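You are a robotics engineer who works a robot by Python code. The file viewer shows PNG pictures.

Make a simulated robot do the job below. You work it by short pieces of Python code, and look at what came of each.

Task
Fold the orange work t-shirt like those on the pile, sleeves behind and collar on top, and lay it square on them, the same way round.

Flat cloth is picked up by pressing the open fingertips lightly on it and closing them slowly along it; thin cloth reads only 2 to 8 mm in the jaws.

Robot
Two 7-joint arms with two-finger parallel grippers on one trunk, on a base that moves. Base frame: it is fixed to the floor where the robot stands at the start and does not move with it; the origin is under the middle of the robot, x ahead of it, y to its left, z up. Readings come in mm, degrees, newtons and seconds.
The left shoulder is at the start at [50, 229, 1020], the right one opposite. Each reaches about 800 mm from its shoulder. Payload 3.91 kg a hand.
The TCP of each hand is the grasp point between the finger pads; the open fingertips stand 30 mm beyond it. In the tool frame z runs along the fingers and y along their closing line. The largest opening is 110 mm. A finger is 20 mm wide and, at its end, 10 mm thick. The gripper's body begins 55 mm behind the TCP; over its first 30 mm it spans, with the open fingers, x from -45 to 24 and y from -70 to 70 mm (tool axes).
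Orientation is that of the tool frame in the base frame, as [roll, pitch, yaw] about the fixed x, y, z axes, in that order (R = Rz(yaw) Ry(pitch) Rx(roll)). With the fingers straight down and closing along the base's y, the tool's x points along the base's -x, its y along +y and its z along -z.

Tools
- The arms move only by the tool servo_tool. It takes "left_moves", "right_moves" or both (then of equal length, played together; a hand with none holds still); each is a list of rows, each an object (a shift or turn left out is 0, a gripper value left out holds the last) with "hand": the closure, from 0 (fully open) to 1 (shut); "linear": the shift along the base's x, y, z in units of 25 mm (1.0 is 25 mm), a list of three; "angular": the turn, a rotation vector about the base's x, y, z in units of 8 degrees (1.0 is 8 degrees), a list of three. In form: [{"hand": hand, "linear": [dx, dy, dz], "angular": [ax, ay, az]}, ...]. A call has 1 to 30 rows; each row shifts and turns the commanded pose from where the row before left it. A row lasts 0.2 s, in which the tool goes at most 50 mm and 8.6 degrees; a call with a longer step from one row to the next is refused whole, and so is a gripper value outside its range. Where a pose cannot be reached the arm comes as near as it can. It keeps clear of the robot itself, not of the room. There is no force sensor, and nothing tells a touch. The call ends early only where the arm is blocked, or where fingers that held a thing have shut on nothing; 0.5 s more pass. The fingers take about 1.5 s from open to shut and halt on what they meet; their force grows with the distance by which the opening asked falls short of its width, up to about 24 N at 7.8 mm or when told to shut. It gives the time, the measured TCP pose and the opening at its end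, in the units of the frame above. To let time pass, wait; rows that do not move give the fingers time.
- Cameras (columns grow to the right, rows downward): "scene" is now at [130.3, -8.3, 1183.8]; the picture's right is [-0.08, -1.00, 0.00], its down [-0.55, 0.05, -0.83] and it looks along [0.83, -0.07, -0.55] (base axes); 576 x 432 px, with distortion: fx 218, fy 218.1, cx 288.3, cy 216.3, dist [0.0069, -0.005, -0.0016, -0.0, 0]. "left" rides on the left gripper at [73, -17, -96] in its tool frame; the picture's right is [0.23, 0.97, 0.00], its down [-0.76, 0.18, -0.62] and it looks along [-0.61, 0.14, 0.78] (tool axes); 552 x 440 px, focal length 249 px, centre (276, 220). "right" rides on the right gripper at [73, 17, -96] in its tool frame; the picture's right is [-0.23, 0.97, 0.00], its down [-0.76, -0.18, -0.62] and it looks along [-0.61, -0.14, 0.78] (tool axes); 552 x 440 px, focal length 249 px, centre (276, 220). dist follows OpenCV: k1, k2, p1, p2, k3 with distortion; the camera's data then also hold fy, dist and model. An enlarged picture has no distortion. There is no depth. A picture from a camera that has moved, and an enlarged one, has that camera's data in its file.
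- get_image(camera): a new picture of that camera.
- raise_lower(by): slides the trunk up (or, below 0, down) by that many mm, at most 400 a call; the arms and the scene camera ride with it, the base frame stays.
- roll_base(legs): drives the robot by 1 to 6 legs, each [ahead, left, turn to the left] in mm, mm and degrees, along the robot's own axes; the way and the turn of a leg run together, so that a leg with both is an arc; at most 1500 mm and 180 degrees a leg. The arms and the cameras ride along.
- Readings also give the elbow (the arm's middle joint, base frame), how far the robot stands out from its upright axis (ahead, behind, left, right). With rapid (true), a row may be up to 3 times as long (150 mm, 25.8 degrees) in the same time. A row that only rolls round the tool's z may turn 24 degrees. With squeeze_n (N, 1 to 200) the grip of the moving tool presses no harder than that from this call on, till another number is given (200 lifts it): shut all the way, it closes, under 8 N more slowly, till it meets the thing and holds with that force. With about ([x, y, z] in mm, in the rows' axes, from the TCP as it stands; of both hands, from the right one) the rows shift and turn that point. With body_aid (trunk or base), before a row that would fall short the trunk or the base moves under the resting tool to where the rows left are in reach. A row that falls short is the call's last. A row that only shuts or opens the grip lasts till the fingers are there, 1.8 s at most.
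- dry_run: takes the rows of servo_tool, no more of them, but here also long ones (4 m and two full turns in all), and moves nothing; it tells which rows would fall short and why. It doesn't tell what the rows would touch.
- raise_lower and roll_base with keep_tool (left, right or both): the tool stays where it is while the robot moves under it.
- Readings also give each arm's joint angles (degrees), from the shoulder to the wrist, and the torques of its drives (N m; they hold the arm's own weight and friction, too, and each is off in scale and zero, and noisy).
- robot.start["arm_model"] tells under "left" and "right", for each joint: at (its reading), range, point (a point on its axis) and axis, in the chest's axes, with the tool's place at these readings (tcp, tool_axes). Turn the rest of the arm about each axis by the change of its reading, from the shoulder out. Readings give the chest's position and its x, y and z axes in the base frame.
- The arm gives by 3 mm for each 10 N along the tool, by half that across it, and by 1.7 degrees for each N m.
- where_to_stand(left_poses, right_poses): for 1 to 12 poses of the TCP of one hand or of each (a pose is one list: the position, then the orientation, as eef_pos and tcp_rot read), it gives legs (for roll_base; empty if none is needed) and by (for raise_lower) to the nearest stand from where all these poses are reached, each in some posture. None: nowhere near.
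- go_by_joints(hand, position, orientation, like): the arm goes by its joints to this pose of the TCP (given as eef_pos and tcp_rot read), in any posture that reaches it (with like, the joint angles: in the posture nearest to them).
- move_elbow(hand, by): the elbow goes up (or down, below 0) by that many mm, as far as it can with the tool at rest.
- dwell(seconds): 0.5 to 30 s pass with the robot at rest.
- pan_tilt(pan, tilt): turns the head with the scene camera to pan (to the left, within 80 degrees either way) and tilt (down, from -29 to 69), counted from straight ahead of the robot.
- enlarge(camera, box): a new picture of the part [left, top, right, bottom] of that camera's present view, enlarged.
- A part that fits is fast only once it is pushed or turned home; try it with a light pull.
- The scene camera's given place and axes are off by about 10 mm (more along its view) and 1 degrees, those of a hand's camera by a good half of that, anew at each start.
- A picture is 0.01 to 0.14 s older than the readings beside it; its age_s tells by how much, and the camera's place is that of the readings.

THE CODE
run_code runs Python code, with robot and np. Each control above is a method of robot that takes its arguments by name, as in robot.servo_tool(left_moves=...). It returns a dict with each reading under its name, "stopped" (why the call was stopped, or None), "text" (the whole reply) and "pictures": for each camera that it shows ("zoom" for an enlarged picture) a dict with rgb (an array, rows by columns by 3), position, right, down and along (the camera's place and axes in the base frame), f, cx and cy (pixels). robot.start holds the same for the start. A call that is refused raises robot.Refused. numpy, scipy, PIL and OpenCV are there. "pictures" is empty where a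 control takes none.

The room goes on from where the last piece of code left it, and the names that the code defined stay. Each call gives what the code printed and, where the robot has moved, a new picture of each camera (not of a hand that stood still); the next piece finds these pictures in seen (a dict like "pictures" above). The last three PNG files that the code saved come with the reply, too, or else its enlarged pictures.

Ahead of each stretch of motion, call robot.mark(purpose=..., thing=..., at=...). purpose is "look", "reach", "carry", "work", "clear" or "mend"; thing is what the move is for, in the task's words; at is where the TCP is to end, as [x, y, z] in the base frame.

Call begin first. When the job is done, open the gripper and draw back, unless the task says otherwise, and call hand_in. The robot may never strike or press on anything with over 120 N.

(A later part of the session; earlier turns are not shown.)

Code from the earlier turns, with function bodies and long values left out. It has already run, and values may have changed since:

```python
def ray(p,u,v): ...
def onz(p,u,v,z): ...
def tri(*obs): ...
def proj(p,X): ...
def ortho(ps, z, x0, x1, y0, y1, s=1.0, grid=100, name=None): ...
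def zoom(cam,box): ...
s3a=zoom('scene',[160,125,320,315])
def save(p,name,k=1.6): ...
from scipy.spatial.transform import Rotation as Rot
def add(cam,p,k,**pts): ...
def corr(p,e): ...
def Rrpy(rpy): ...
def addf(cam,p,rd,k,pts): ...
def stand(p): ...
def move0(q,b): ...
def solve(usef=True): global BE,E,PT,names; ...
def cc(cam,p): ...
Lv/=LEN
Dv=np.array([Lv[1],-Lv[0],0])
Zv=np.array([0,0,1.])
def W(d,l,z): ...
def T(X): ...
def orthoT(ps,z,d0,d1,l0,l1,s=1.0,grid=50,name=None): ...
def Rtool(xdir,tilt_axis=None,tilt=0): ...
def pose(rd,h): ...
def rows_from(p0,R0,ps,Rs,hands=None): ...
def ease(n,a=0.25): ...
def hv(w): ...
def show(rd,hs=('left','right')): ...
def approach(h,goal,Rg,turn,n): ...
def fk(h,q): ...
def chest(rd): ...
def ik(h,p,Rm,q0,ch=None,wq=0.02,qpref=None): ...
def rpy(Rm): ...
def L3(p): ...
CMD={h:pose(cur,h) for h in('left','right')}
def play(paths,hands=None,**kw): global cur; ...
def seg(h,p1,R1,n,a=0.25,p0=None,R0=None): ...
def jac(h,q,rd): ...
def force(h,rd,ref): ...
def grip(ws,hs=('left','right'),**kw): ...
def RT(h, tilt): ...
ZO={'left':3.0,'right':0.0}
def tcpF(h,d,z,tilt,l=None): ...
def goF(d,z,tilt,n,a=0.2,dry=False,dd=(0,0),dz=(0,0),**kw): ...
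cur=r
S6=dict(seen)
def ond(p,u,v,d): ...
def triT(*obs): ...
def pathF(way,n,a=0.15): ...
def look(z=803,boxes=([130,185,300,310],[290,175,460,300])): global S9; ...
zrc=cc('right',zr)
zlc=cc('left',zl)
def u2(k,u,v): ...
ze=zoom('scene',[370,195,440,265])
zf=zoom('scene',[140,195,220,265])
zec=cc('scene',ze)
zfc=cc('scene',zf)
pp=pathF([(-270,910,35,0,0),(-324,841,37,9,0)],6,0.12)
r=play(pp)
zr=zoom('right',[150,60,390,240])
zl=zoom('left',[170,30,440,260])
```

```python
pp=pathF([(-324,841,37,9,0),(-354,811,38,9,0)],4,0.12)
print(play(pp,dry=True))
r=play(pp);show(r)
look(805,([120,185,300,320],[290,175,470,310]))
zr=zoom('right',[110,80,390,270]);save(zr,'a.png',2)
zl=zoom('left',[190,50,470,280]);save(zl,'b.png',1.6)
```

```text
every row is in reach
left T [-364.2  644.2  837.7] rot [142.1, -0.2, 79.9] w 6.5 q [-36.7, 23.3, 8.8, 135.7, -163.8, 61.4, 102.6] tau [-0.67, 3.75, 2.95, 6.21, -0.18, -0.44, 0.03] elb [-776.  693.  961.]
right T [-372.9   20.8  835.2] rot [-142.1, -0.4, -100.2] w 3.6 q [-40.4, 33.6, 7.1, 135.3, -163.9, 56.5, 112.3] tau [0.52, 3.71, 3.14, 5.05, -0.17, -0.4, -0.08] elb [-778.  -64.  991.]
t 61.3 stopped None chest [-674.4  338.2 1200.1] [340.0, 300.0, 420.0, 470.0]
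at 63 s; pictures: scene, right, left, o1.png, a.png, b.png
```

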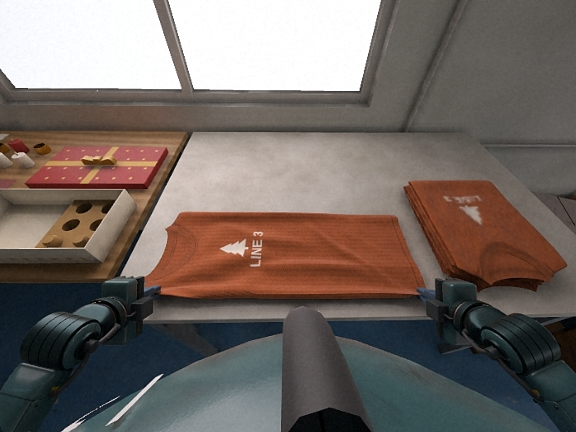

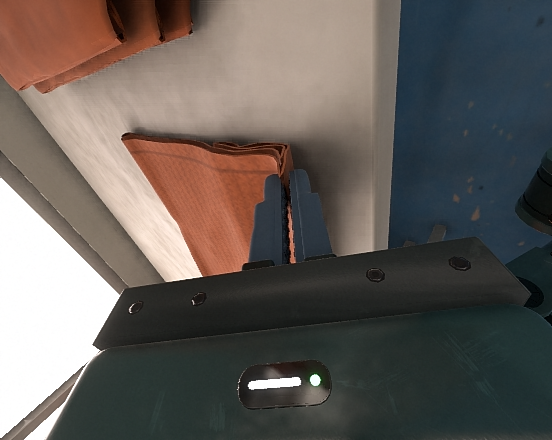

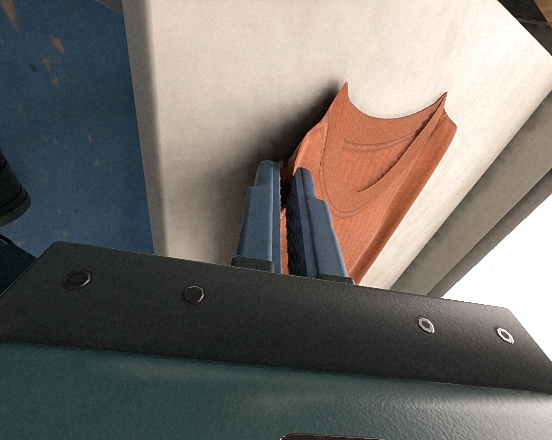

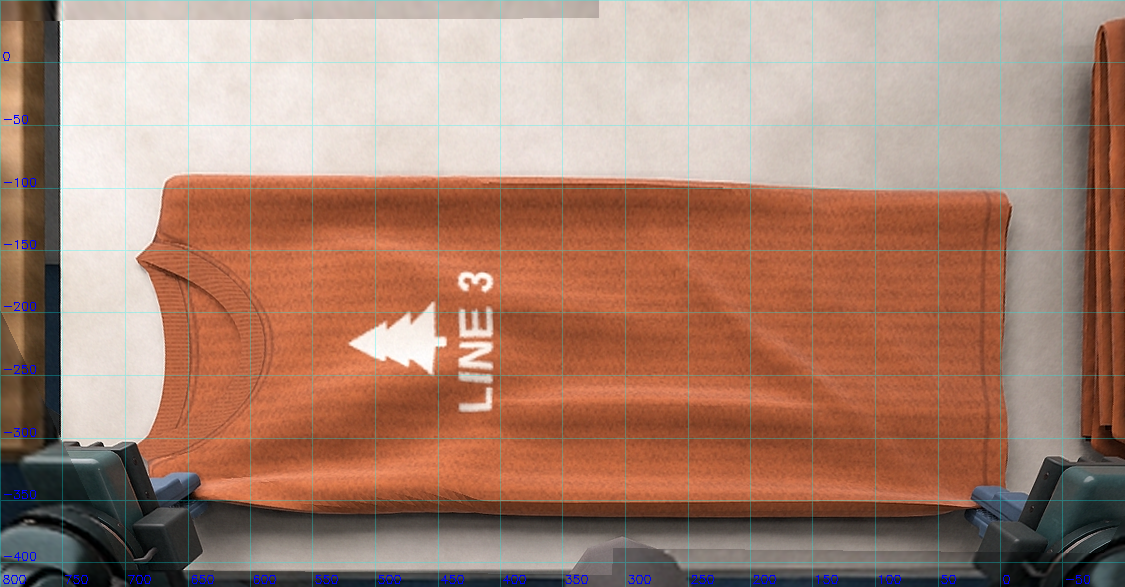

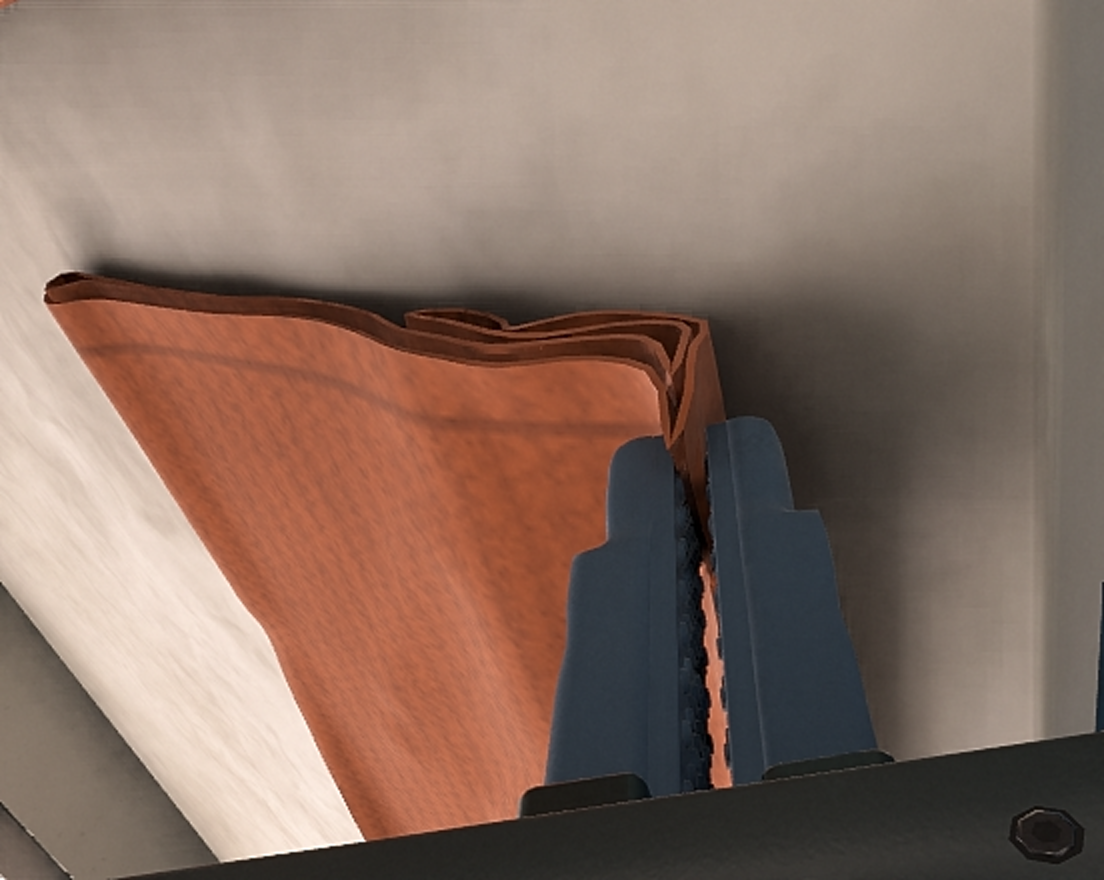

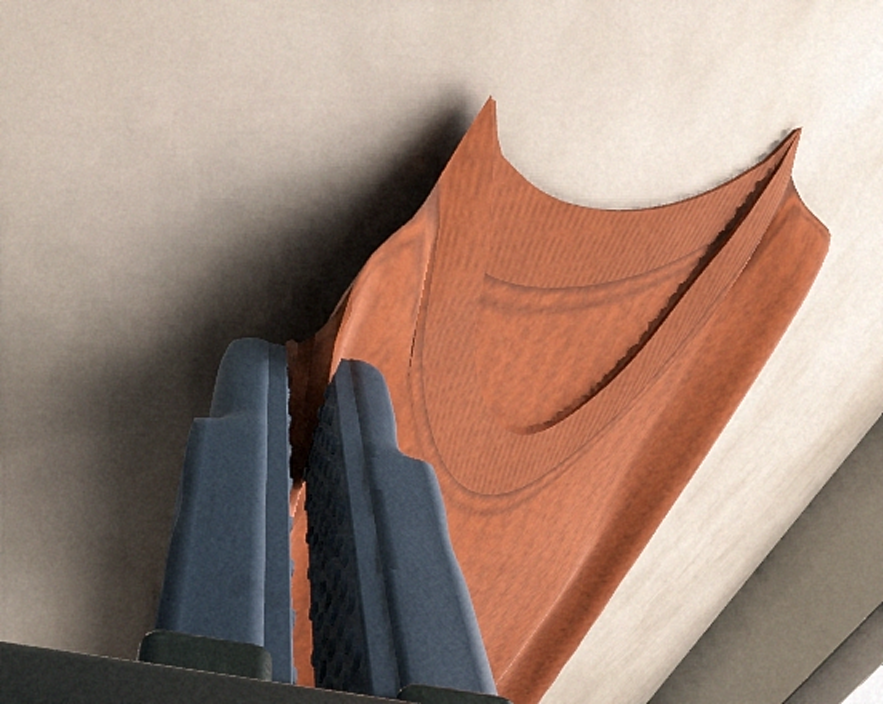

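```python
paths={};hands={}
for h in('left','right'):
    p0,Rm=CMD[h];z=Rm[:,2];y=np.cross(Lv,z);y*=np.sign(y[2])   # toward the upper finger
    ps=[p0+y*1.5,p0+y*3,p0+y*4,p0+y*4-z*8,p0+y*4-z*22,p0+y*6-z*38,p0+y*10-z*48+Zv*10,p0+y*14-z*50+Zv*24]
    paths[h]=(ps,[Rm]*len(ps));hands[h]=[hv(w) for w in(16,22,26,26,26,26,30,36)]
print(play(paths,hands,dry=True))
robot.mark(purpose='clear',thing='orange t-shirt',at=L3(paths['right'][0][-1]))
r=play(paths,hands);show(r)
look(805,([120,185,300,320],[290,175,470,310]))
```

```text
left hand would fall short: row 7, 8 (row 7: joint 4 at its end (1 is at the shoulder); short by 16.0 mm and 0.0 degrees; the last pose is in reach with the trunk moved by 50.0 mm; with body_aid the robot looks for a place from which the rows are in reach)
right hand would fall short: row 7, 8 (row 7: joint 4 at its end (1 is at the shoulder); short by 13.0 mm and 0.0 degrees; the last pose is in reach with the trunk moved by 50.0 mm; with body_aid the robot looks for a place from which the rows are in reach)
left T [-383.   645.1  875.3] rot [142.2, -0.2, 79.9] w 29.8 q [-40.6, 24.2, 13.6, 143.9, -160.6, 66.4, 103.3] tau [-1.1, 3.0, 2.47, 6.4, -0.17, -0.5, 0.04] elb [-790.  699.  974.]
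right T [-392.5   20.7  875.6] rot [-141.7, -0.3, -100.2] w 29.5 q [-46.5, 35.0, 13.7, 144.0, -160.8, 59.8, 113.5] tau [-0.14, 3.61, 2.56, 4.94, -0.25, -0.64, -0.06] elb [-796.  -72. 1012.]
t 64.8 stopped None chest [-674.5  338.1 1199.5] [330.0, 300.0, 430.0, 480.0]
at 65 s; pictures: scene, right, left, o1.png
```

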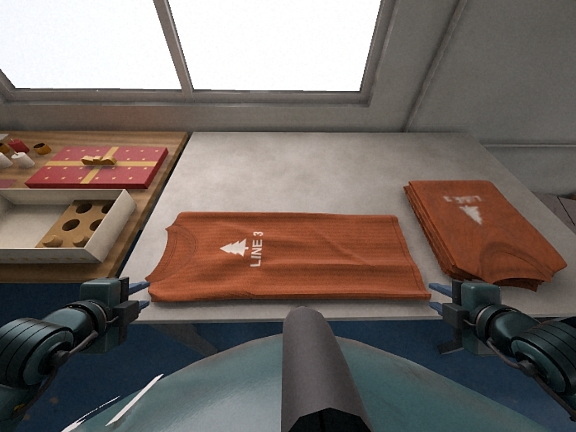

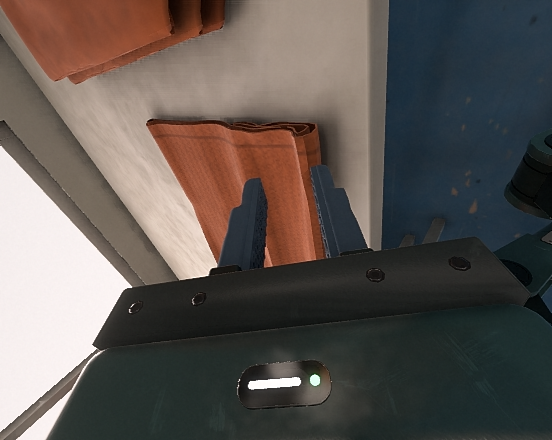

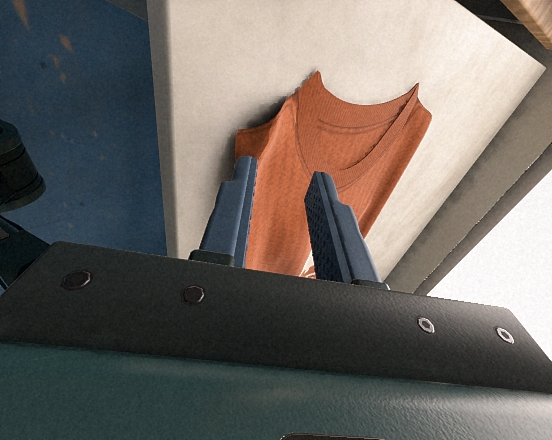

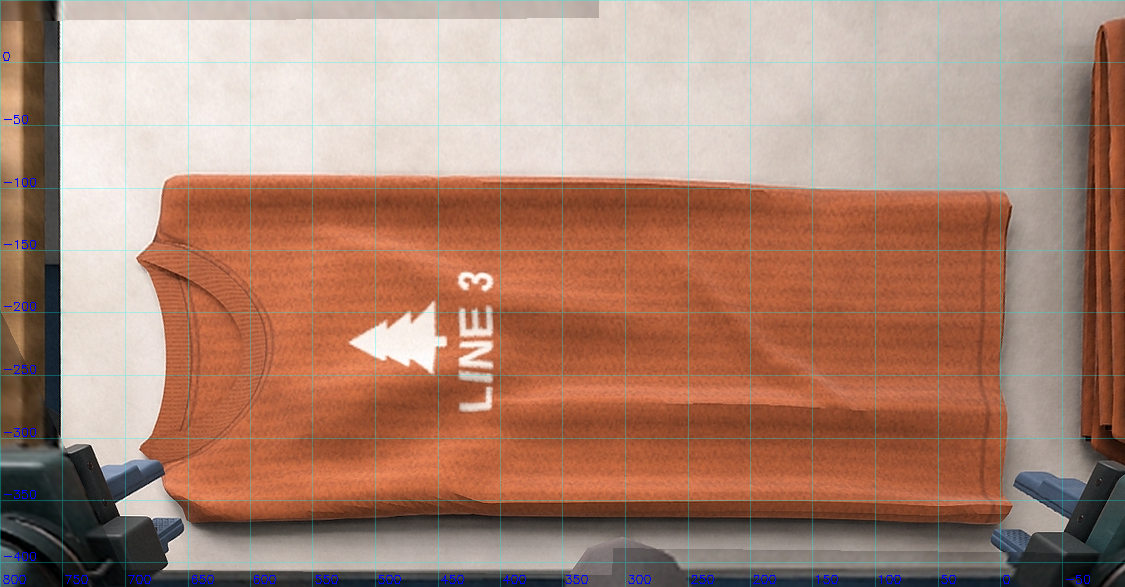

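```python
CMD={h:pose(cur,h) for h in('left','right')}
S10=dict(seen)
zr=zoom('right',[135,85,345,215]);save(zr,'a.png',2)
zs1=zoom('scene',[135,195,295,315]);save(zs1,'b.png',2)
zl=zoom('left',[215,55,445,285]);save(zl,'c.png',2)
# knees from the earlier views
print('knee L',triT((cc('right',S6['right']),467,179),(cc('left',S6['left']),47,93)))
print('knee R',triT((cc('right',S6['right']),487,97),(cc('left',S6['left']),86,172)))
```

```text
knee L (array([-506.8,  454.9,  593. ]), [17.7, 17.7])
knee R (array([-489.9,  218.8,  565.6]), [4.4, 4.4])
at 65 s; pictures: a.png, b.png, c.png
```

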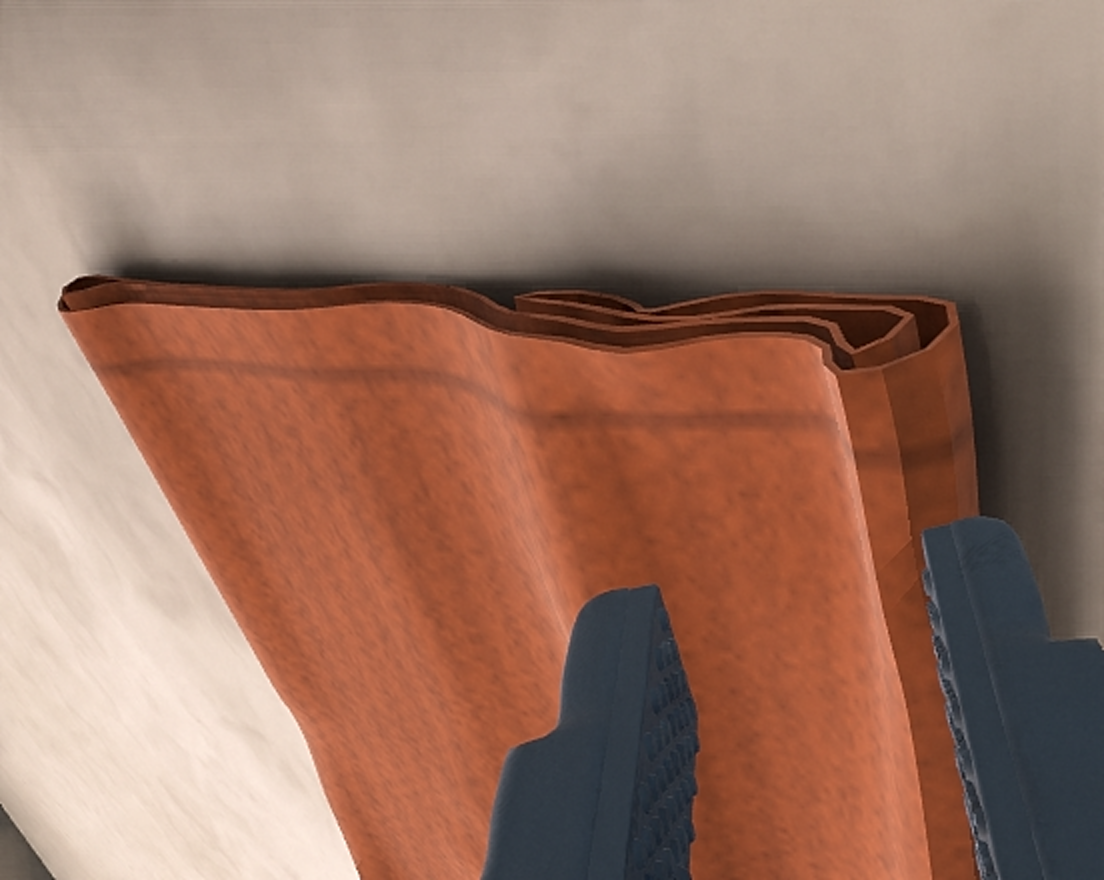

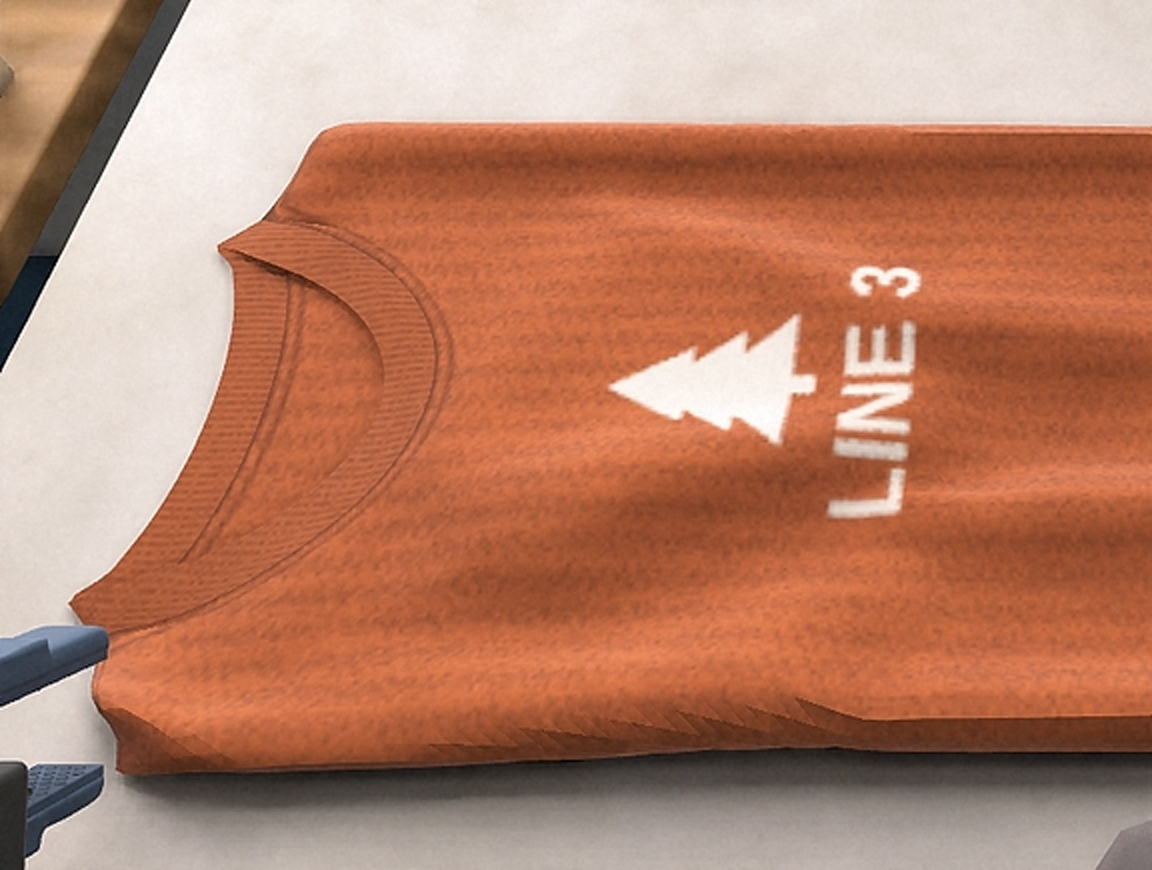

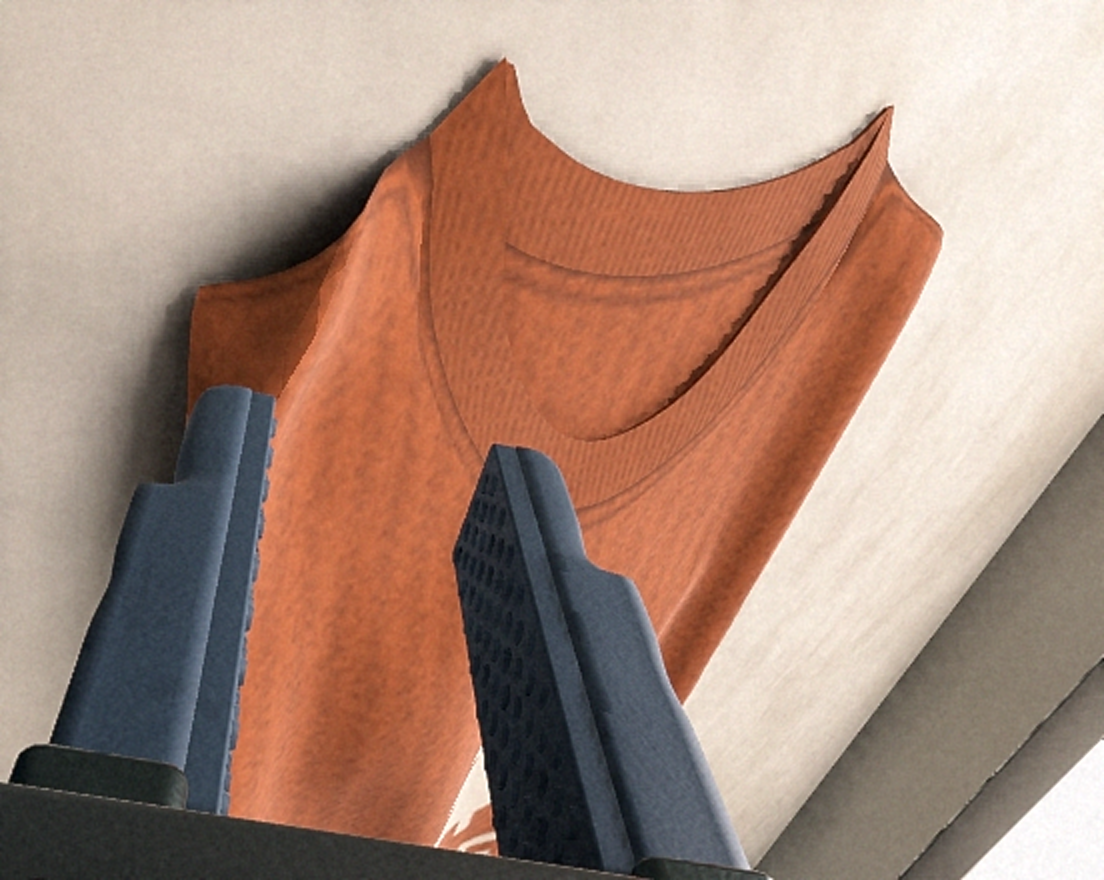

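```python
zs1c=cc('scene',zs1);zlc=cc('left',zl);zrc=cc('right',zr)
print('neckF',triT((zs1c,*u2(2,218,247)),(zlc,*u2(2,891,106))))
print('neckN',triT((zs1c,*u2(2,69,603)),(zlc,*u2(2,505,59))))
print('shN',triT((zs1c,*u2(2,118,773)),(zlc,*u2(2,197,288))))
zs2=zoom('scene',[330,195,450,310]);save(zs2,'a.png',2)
for z in(800,806): print(z,T(onz(zrc,*u2(2,60,298),z)).round(),T(onz(zrc,*u2(2,955,302),z)).round())
RF=Rtool(Dv)
LM=335
def Rf(yaw,lean=0): # camera ahead, turned left by yaw; lean>0: fingers away from the robot
    return Rot.from_rotvec(np.radians(lean)*-Lv).as_matrix()@Rot.from_rotvec([0,0,np.radians(yaw)]).as_matrix()@RF
def curve(h,goal,Rg,n,via):
    p0,R0=CMD[h];s=ease(n,0.2);rv=Rot.from_matrix(Rg@R0.T).as_rotvec()
    ps=[(1-t)**2*p0+2*t*(1-t)*via+t*t*goal for t in s]
    return ps,[Rot.from_rotvec(rv*t).as_matrix()@R0 for t in s]
pp={'left':curve('left',W(-119,LM,900),RF,18,W(-200,600,960)),'right':curve('right',W(-344,LM,900),RF,18,W(-270,90,950))}
print(play(pp,dry=True))
for h,d_ in(('left',-119),('right',-344)):
  for q0 in([80,40,-100,70,-80,70,0],[40,30,-50,70,-100,70,0],cur[h+'_joint angles']):
    q,e,el=ik(h,W(d_,LM,835),RF,q0);print(h,q.round(),round(e,2),T(el).round())
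```

```text
neckF (array([-151.5,  696. ,  799.3]), [1.4, 1.4])
neckN (array([-306.5,  692.4,  800.3]), [0.8, 0.8])
shN (array([-364.8,  652.7,  800.9]), [0.8, 0.8])
800 [-90.   9. 800.] [-365.    4.  800.]
806 [-104.    6.  806.] [-369.    2.  806.]
every row is in reach
left [  77.   -3. -106.   43.  -88.   70.   48.] 0.01 [-324.  531. 1125.]
left [  62.   -4.  -67.   43. -126.   85.   43.] 0.01 [-347.  527. 1063.]
left [  52.  -13.  -33.   43. -162.   93.   32.] 0.06 [-378.  487. 1026.]
right [  68.   16. -100.  105. -115.   81.   93.] 0.02 [-346.   40. 1083.]
right [  35.   12.  -66.  105. -142.  107.   73.] 0.02 [-443.   60.  953.]
right [  25.    7.  -55.  105. -154.  113.   62.] 0.03 [-483.   88.  924.]
at 65 s; pictures: scene, a.png
```

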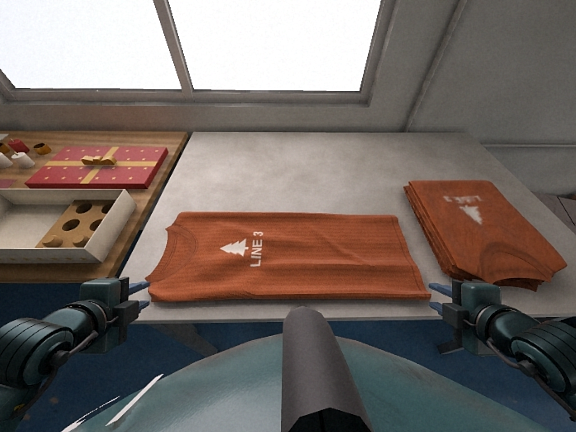

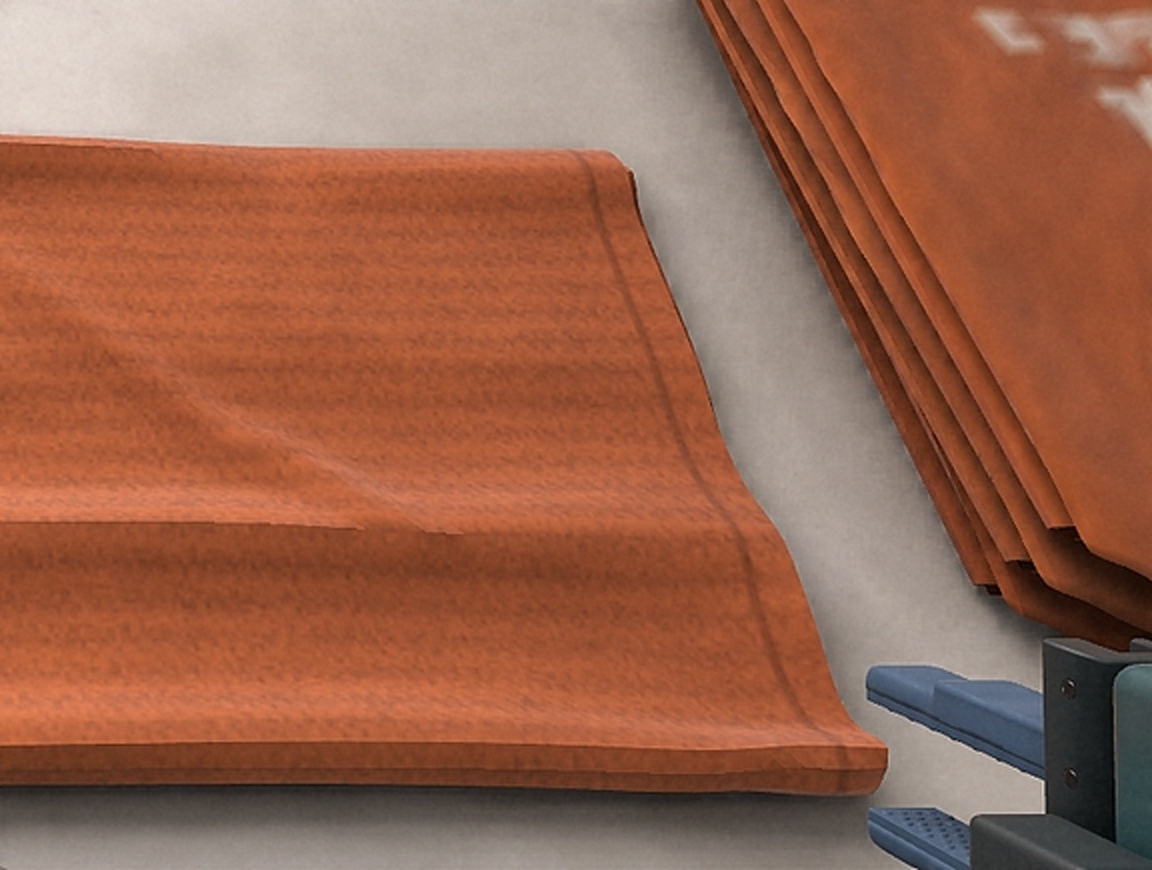

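```python
LM=331;DG={'left':-119,'right':-344};QG={}
c0,Rc=chest(cur)
for h in('left','right'):
    q,e,el=ik(h,W(DG[h],LM,920),RF,[90,20,-115,70,-80,70,60]);QG[h]=q;print(h,q.round(),round(e,2),T(el).round())
    q0=np.array(cur[h+'_joint angles'])
    for t in np.linspace(0,1,11):
        p,Rm,pts=fk(h,q0+(q-q0)*t);print(round(t,1),T(c0+Rc@p).round(),'tip',T(c0+Rc@(p+30*Rm[:,2])).round(),'z',(Rm[:,2]).round(2),'elb',T(c0+Rc@pts[3]).round())
```

```text
left [  90.   -0. -110.   53.  -78.   74.   52.] 0.01 [-313.  546. 1190.]
0.0 [-383.  645.  875.] tip [-365.  645.  852.] z [ 0.61  0.01 -0.79] elb [-791.  699.  974.]
0.1 [-346.  561.  845.] tip [-329.  553.  822.] z [ 0.56 -0.27 -0.78] elb [-738.  683.  935.]
0.2 [-316.  468.  838.] tip [-303.  452.  816.] z [ 0.46 -0.51 -0.73] elb [-678.  666.  910.]
0.3 [-302.  378.  846.] tip [-293.  357.  826.] z [ 0.3  -0.68 -0.67] elb [-613.  649.  900.]
0.4 [-302.  303.  857.] tip [-299.  280.  838.] z [ 0.1  -0.76 -0.64] elb [-547.  632.  906.]
0.5 [-310.  250.  862.] tip [-312.  227.  842.] z [-0.08 -0.75 -0.66] elb [-484.  616.  926.]
0.6 [-312.  223.  858.] tip [-318.  203.  836.] z [-0.21 -0.65 -0.73] elb [-427.  600.  961.]
0.7 [-297.  221.  849.] tip [-305.  207.  824.] z [-0.26 -0.5  -0.83] elb [-380.  585. 1007.]
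0.8 [-258.  243.  846.] tip [-265.  233.  819.] z [-0.24 -0.32 -0.92] elb [-344.  571. 1063.]
0.9 [-195.  282.  866.] tip [-200.  277.  836.] z [-0.15 -0.15 -0.98] elb [-322.  558. 1125.]
1.0 [-119.  331.  920.] tip [-119.  331.  890.] z [ 0. -0. -1.] elb [-313.  546. 1190.]
right [  95.   14. -112.  113.  -94.   69.   99.] 0.01 [-321.   52. 1219.]
0.0 [-392.   21.  876.] tip [-373.   21.  853.] z [ 0.62 -0.   -0.78] elb [-796.  -72. 1012.]
0.1 [-356.  101.  876.] tip [-338.  108.  854.] z [ 0.62  0.24 -0.74] elb [-749.  -59.  969.]
0.2 [-330.  186.  896.] tip [-313.  200.  876.] z [ 0.58  0.47 -0.66] elb [-692.  -46.  938.]
0.3 [-320.  268.  926.] tip [-306.  287.  909.] z [ 0.47  0.66 -0.58] elb [-628.  -32.  923.]
0.4 [-330.  338.  957.] tip [-320.  362.  941.] z [ 0.31  0.79 -0.53] elb [-561.  -19.  924.]
0.5 [-353.  392.  978.] tip [-349.  417.  961.] z [ 0.13  0.83 -0.54] elb [-495.   -6.  942.]
0.6 [-382.  425.  982.] tip [-382.  449.  963.] z [-0.02  0.79 -0.61] elb [-436.    7.  976.]
0.7 [-403.  434.  969.] tip [-406.  454.  947.] z [-0.13  0.67 -0.73] elb [-386.   19. 1023.]
0.8 [-406.  420.  946.] tip [-410.  434.  921.] z [-0.15  0.48 -0.86] elb [-349.   31. 1082.]
0.9 [-386.  384.  926.] tip [-389.  392.  897.] z [-0.1   0.25 -0.96] elb [-327.   42. 1149.]
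1.0 [-344.  331.  920.] tip [-344.  331.  890.] z [-0. -0. -1.] elb [-321.   52. 1219.]
at 65 s; pictures: none, as the robot has not moved
```

```python
n=18
pp={'left':curve('left',W(DG['left'],LM,895),RF,n,W(-200,600,960)),'right':curve('right',W(DG['right'],LM,895),RF,n,W(-270,90,950))}
hands={h:[hv(30+44*min(1,(i+1)/10)) for i in range(n)] for h in pp}
t=play(pp,hands,dry=True);print(t)
assert t.startswith('every')
robot.mark(purpose='reach',thing='orange t-shirt, both edges of the half-way line',at=L3(W(DG['right'],LM,835)))
r=play(pp,hands);show(r)
```

```text
every row is in reach
left T [-119.2  330.4  894.8] rot [-179.9, 0.0, -10.4] w 73.9 q [63.2, -3.4, -58.3, 50.8, -131.6, 95.5, 44.4] tau [14.34, -2.01, 3.77, 4.44, -0.07, -0.08, 0.06] elb [-343.  530. 1069.]
right T [-343.8  331.4  894.7] rot [179.7, 0.0, -10.2] w 73.7 q [57.2, 16.8, -79.5, 111.2, -119.5, 101.1, 88.3] tau [11.12, -1.33, 5.45, 2.76, -0.06, 0.07, -0.06] elb [-369.   36. 1038.]
t 68.8 stopped None chest [-674.5  338.2 1199.4] [660.0, 300.0, 300.0, 360.0]
at 69 s; pictures: scene, right, left
```

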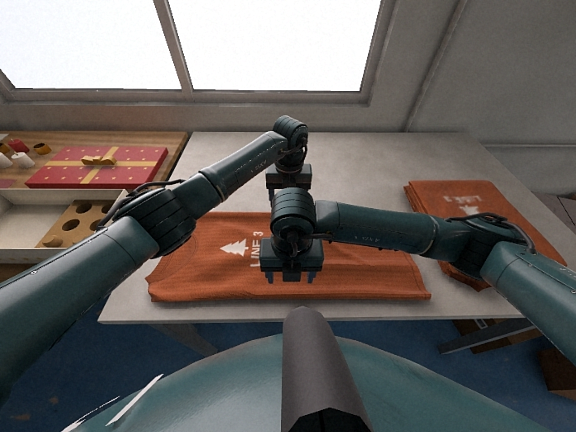

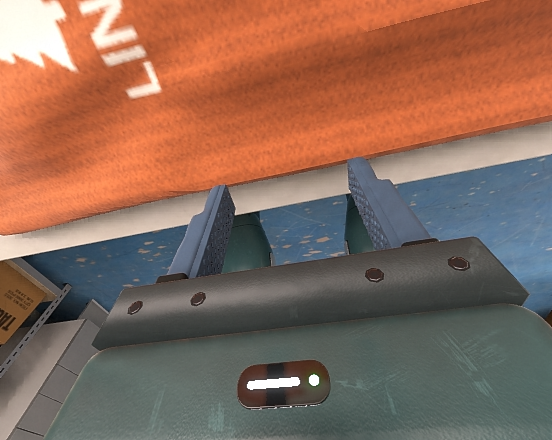

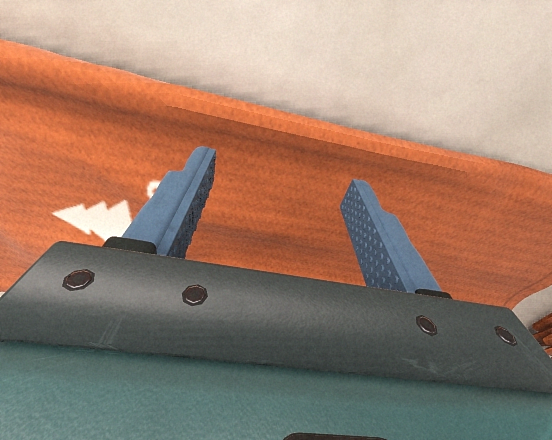

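```python
S11=dict(seen);lc=cc('left',S11['left']);rc=cc('right',S11['right'])
for z in(802,810):
    print(z,'far edge',[T(onz(lc,u,v,z)).round() for u,v in((200,87),(300,112),(400,138))],'near edge',[T(onz(rc,u,v,z)).round() for u,v in((240,184),(300,171),(400,151))])
print('L',triT((rc,160,91),(cc('scene',s3a),0,0)) if False else '')
zs=zs1c
print('Lc',triT((zs,*u2(2,900,517)),(rc,161,91)),'treeN',triT((zs,*u2(2,781,445)),(rc,77,71)))
print('tree tip',triT((zs,*u2(2,607,387)),(lc,51,213)))
def pair(dc,lc_,zF,yaw,half,lean=0):
    out={};a=np.radians(yaw);ax=np.cos(a)*Dv+np.sin(a)*Lv;Rm=Rf(yaw,lean)
    for h,sg in(('left',1),('right',-1)):
        out[h]=(W(dc,lc_,zF+ZO[h])+sg*half*ax-30*Rm[:,2],Rm)
    return out
def pairpath(keys):
    out={'left':([],[]),'right':([],[])}
    for k in keys:
        q=pair(*k)
        for h in out: out[h][0].append(q[h][0]);out[h][1].append(q[h][1])
    return out
DC=(DG['left']+DG['right'])/2;HALF=(DG['left']-DG['right'])/2
keys=[(DC,LM,z,0,HALF) for z in np.linspace(805,1170,12)]+[(DC+(-330-DC)*t,LM,1170+50*min(1,2*t),90*t,HALF) for t in np.linspace(0,1,13)[1:]]
print(play(pairpath(keys),dry=True))
```

```text
802 far edge [array([-97., 391., 802.]), array([-97., 322., 802.]), array([-99., 244., 802.])] near edge [array([-371.,  380.,  802.]), array([-370.,  325.,  802.]), array([-371.,  240.,  802.])]
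810 far edge [array([-95., 389., 810.]), array([-96., 323., 810.]), array([-97., 248., 810.])] near edge [array([-366.,  378.,  810.]), array([-366.,  325.,  810.]), array([-366.,  244.,  810.])]
L 
Lc (array([-283.5,  406. ,  814.2]), [0.4, 0.4]) treeN (array([-260. ,  448.5,  822.4]), [0.9, 0.9])
tree tip (array([-228. ,  517.8,  809.3]), [2.3, 2.3])
every row is in reach
at 69 s; pictures: scene
```

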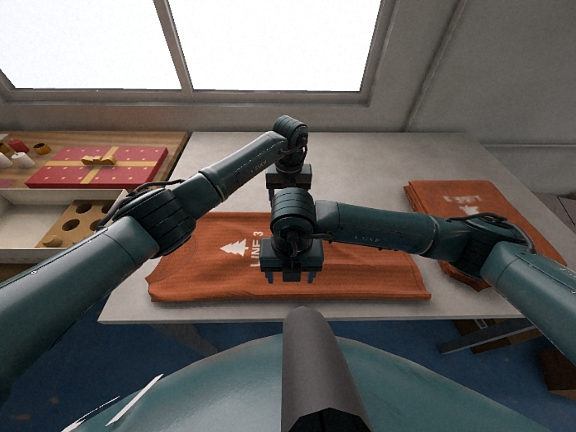

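```python
DG['right']=-342
zc={'left':843,'right':840}
r=play({h:seg(h,W(DG[h],LM,zc[h]),RF,4) for h in DG});ref=r;show(r)
done={h:False for h in DG}
for i in range(7):
    for h in DG:
        if not done[h]: zc[h]-=4 if i==0 else 2.5
    r=play({h:seg(h,W(DG[h],LM,zc[h]),RF,1) for h in DG})
    out=[]
    for h in DG:
        z=r[h+'_eef_pos'][2];F=force(h,r,ref);out.append((zc[h],z,F.round(1)))
        if z-zc[h]>2.6 and F[2]>4.5 or F[2]>8: done[h]=True
    print(out)
    if all(done.values()): break
show(r)
```

```text
left T [-119.3  330.8  842.5] rot [180.0, -0.1, -10.3] w 73.7 q [60.3, -5.2, -60.5, 43.7, -132.8, 88.1, 41.9] tau [14.94, -2.26, 3.5, 4.59, -0.01, 0.02, 0.1] elb [-352.  521. 1056.]
right T [-341.9  331.2  838.9] rot [179.7, 0.1, -10.2] w 73.7 q [53.0, 17.3, -83.8, 106.0, -125.3, 94.3, 85.2] tau [10.35, -1.48, 5.3, 3.25, -0.1, -0.03, -0.03] elb [-383.   34. 1020.]
t 70.0 stopped None chest [-674.6  338.1 1199.5] [660.0, 300.0, 300.0, 360.0]
[(839, 839.4, array([-0.5,  0.3,  3. ])), (836, 836.4, array([0.5, 0.2, 0.2]))]
[(836.5, 836.8, array([-0.3,  0.4,  2.6])), (833.5, 834.2, array([ 0.9, -0.1,  2.5]))]
[(834.0, 834.9, array([-0. ,  0.5,  3.5])), (831.0, 832.0, array([ 1.2, -0.1,  3.5]))]
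[(831.5, 833.7, array([-0.2,  0.8,  5.1])), (828.5, 830.8, array([1.3, 0.7, 5.7]))]
[(829.0, 833.3, array([-1.2,  2.4, 10. ])), (826.0, 830.3, array([ 0.7, -1.9, 11.6]))]
left T [-118.9  330.3  833.3] rot [179.8, -0.2, -10.3] w 73.4 q [60.0, -5.9, -60.7, 41.6, -132.9, 86.2, 41.1] tau [10.88, -2.85, 1.57, 3.22, 0.11, -0.42, 0.0] elb [-353.  516. 1055.]
right T [-341.3  331.3  830.3] rot [179.9, -0.3, -10.3] w 73.4 q [52.4, 17.3, -84.4, 104.9, -126.4, 92.9, 84.6] tau [7.54, -1.38, 2.31, 1.36, 0.18, -0.36, -0.08] elb [-386.   35. 1017.]
t 72.9 stopped None chest [-675.8  338.1 1199.6] [660.0, 300.0, 300.0, 360.0]
at 73 s; pictures: scene, right, left
```

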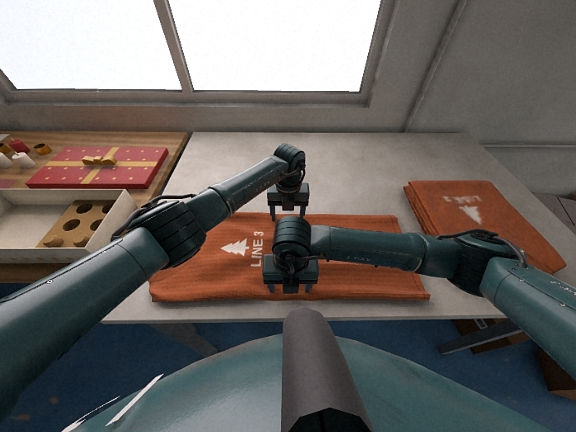

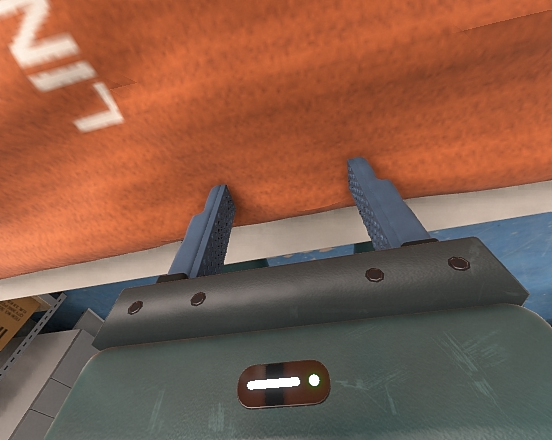

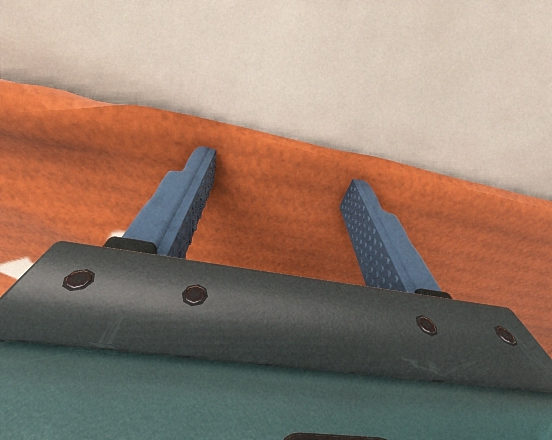

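```python
robot.mark(purpose='work',thing='orange t-shirt: pinch the half-way line',at=L3(W(DG['right'],LM,830)))
r=grip([68,62,56,50,44,38,32]);show(r)
save(zoom('scene',[235,255,345,320]),'a.png',1.6);save(zoom('left',[180,90,400,270]),'b.png',1.6)
```

```text
left T [-118.7  329.1  833.5] rot [179.5, 0.0, -10.3] w 31.7 q [60.2, -6.1, -60.6, 41.0, -132.5, 86.1, 40.7] tau [10.52, -1.43, 2.11, 2.37, -0.04, 0.05, 0.0] elb [-353.  515. 1055.]
right T [-341.7  331.5  830.3] rot [-179.8, -0.2, -10.3] w 31.7 q [52.3, 17.4, -84.3, 105.1, -126.4, 92.7, 84.7] tau [7.92, -0.46, 2.75, 1.57, -0.04, -0.08, 0.0] elb [-386.   34. 1016.]
t 75.1 stopped None chest [-675.7  338.2 1199.4] [660.0, 300.0, 300.0, 360.0]
at 75 s; pictures: scene, right, left, a.png, b.png
```

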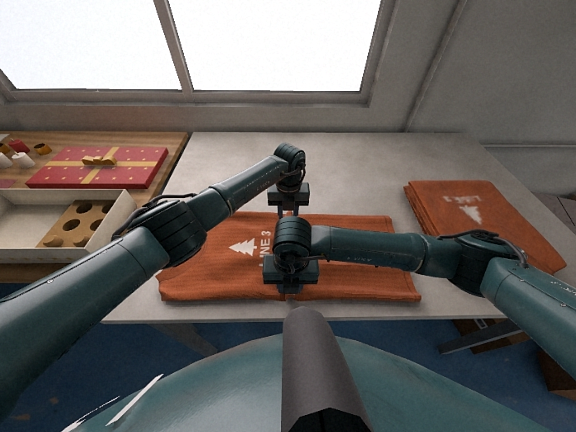

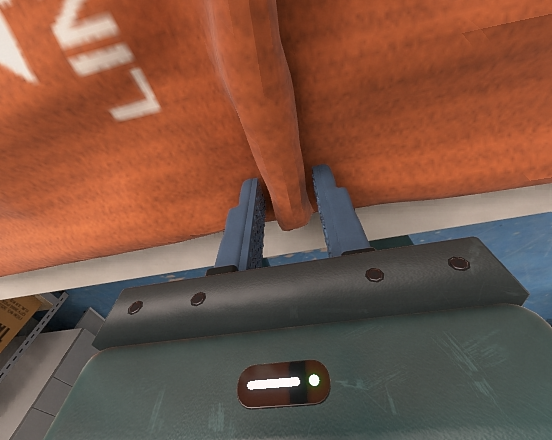

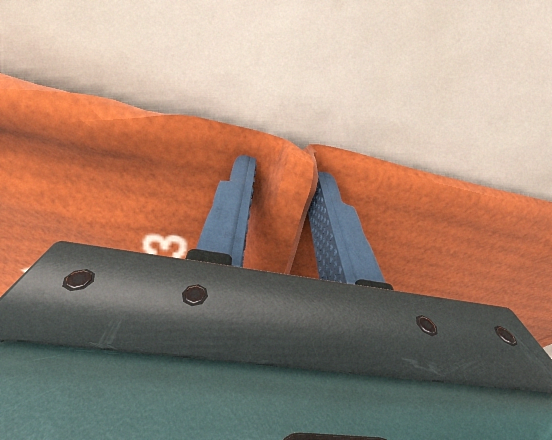

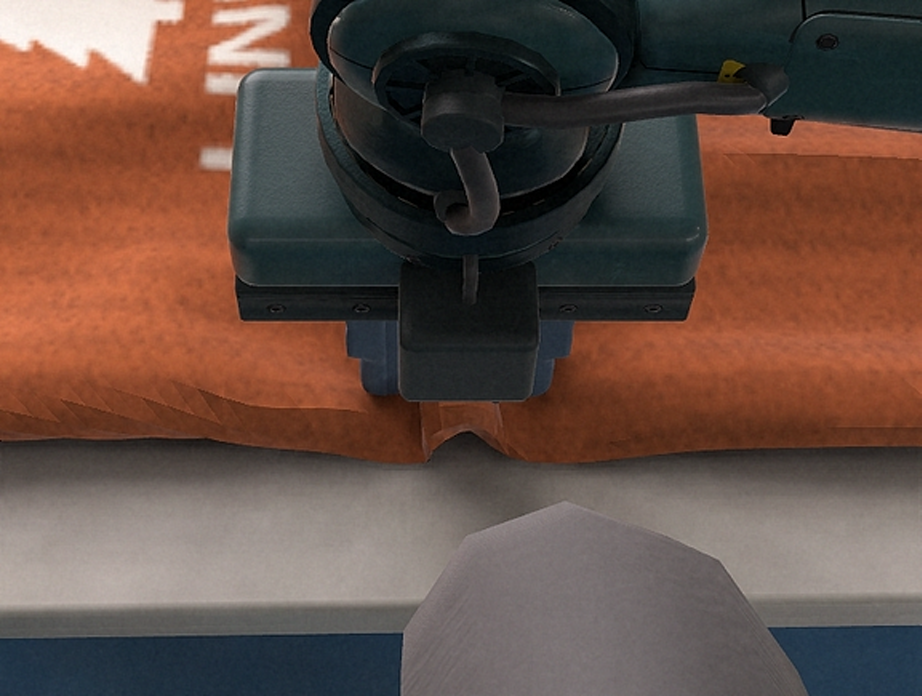

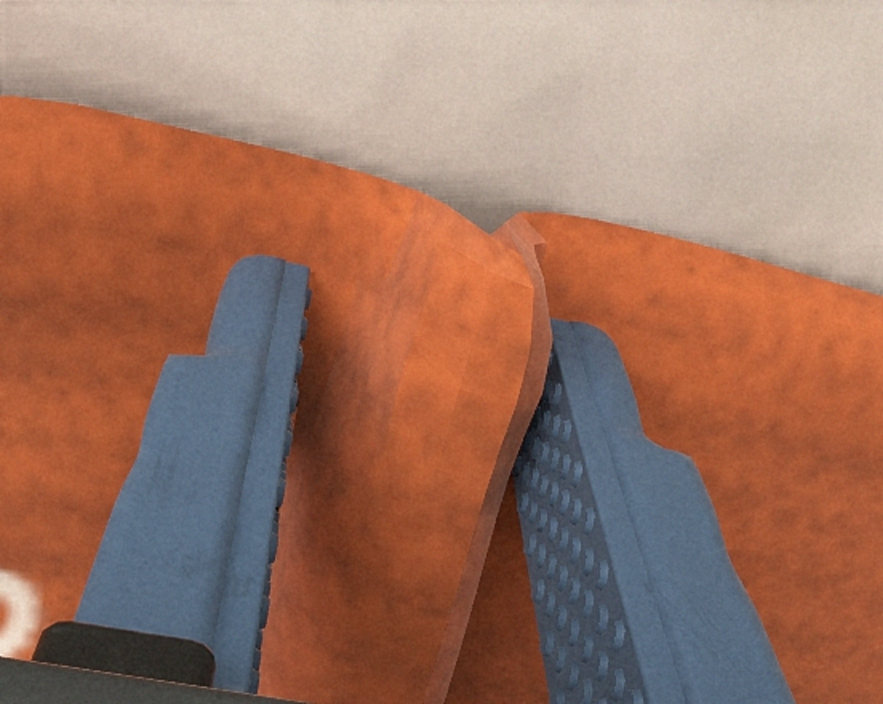

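```python
r=grip([26,20,0]);show(r)
DC=(DG['left']+DG['right'])/2;HALF=(DG['left']-DG['right'])/2
robot.mark(purpose='work',thing='orange t-shirt: lift to fold it in half',at=L3(W(DG['right'],LM,1200)))
z0=826-30
keys=[(DC,LM,z0+(950-z0)*t,0,HALF+0.5) for t in ease(8,0.25)]
r=play(pairpath(keys));show(r)
```

```text
left T [-119.   329.3  833.6] rot [179.8, -0.3, -10.3] w 7.9 q [60.0, -5.9, -60.9, 41.7, -132.8, 86.2, 41.2] tau [10.62, -0.55, 2.21, 2.75, -0.23, -0.01, 0.04] elb [-353.  516. 1055.]
right T [-341.3  331.1  830.6] rot [180.0, -0.2, -10.2] w 7.9 q [52.4, 17.4, -84.4, 105.0, -126.3, 92.9, 84.5] tau [7.3, -0.73, 2.23, 1.41, 0.02, -0.33, -0.03] elb [-386.   34. 1017.]
t 76.4 stopped None chest [-675.8  337.8 1199.4] [660.0, 300.0, 300.0, 360.0]
left T [-118.8  331.3  983. ] rot [-179.9, -0.1, -10.2] w 7.7 q [70.5, -2.2, -56.0, 56.1, -126.8, 105.1, 47.6] tau [16.12, -1.54, 4.78, 3.85, 0.05, 0.07, 0.07] elb [-328.  537. 1107.]
right T [-342.2  330.5  979.9] rot [179.9, 0.0, -10.4] w 7.7 q [77.0, 17.6, -83.3, 115.1, -100.2, 97.7, 96.0] tau [11.55, -0.83, 6.48, 0.87, 0.11, -0.01, -0.06] elb [-332.   32. 1134.]
t 78.5 stopped None chest [-674.1  338.1 1199.3] [660.0, 300.0, 300.0, 360.0]
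at 79 s; pictures: scene, right, left
```

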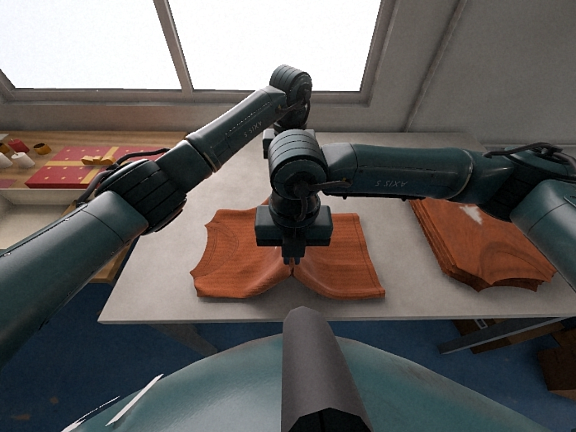

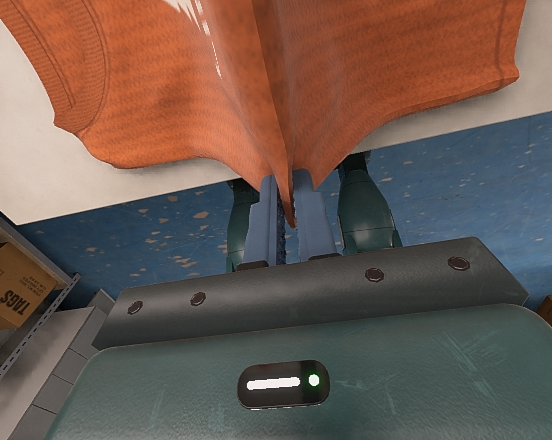

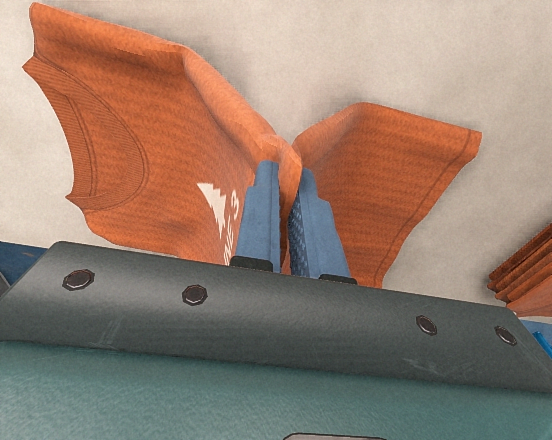

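```python
keys=[(DC,LM,950+(1175-950)*t,0,HALF+0.5) for t in ease(13,0.2)]
pp=pairpath(keys);t=play(pp,dry=True);print(t);assert t.startswith('every')
r=play(pp);show(r)
```

```text
every row is in reach
left T [-118.6  330.5 1208.3] rot [179.9, -0.1, -10.4] w 7.7 q [106.3, -5.6, -74.9, 37.3, -90.6, 110.8, 45.1] tau [15.21, 2.58, 3.59, 0.74, -0.11, -0.1, 0.03] elb [-331.  516. 1291.]
right T [-342.3  331.1 1205.2] rot [180.0, -0.1, -10.6] w 7.7 q [116.5, 16.9, -81.1, 103.4, -61.2, 99.2, 91.0] tau [10.68, 1.34, 5.72, -2.36, 0.11, -0.08, -0.03] elb [-357.   36. 1338.]
t 81.9 stopped None chest [-674.5  338.2 1200.1] [660.0, 300.0, 300.0, 360.0]
at 82 s; pictures: scene, right, left
```

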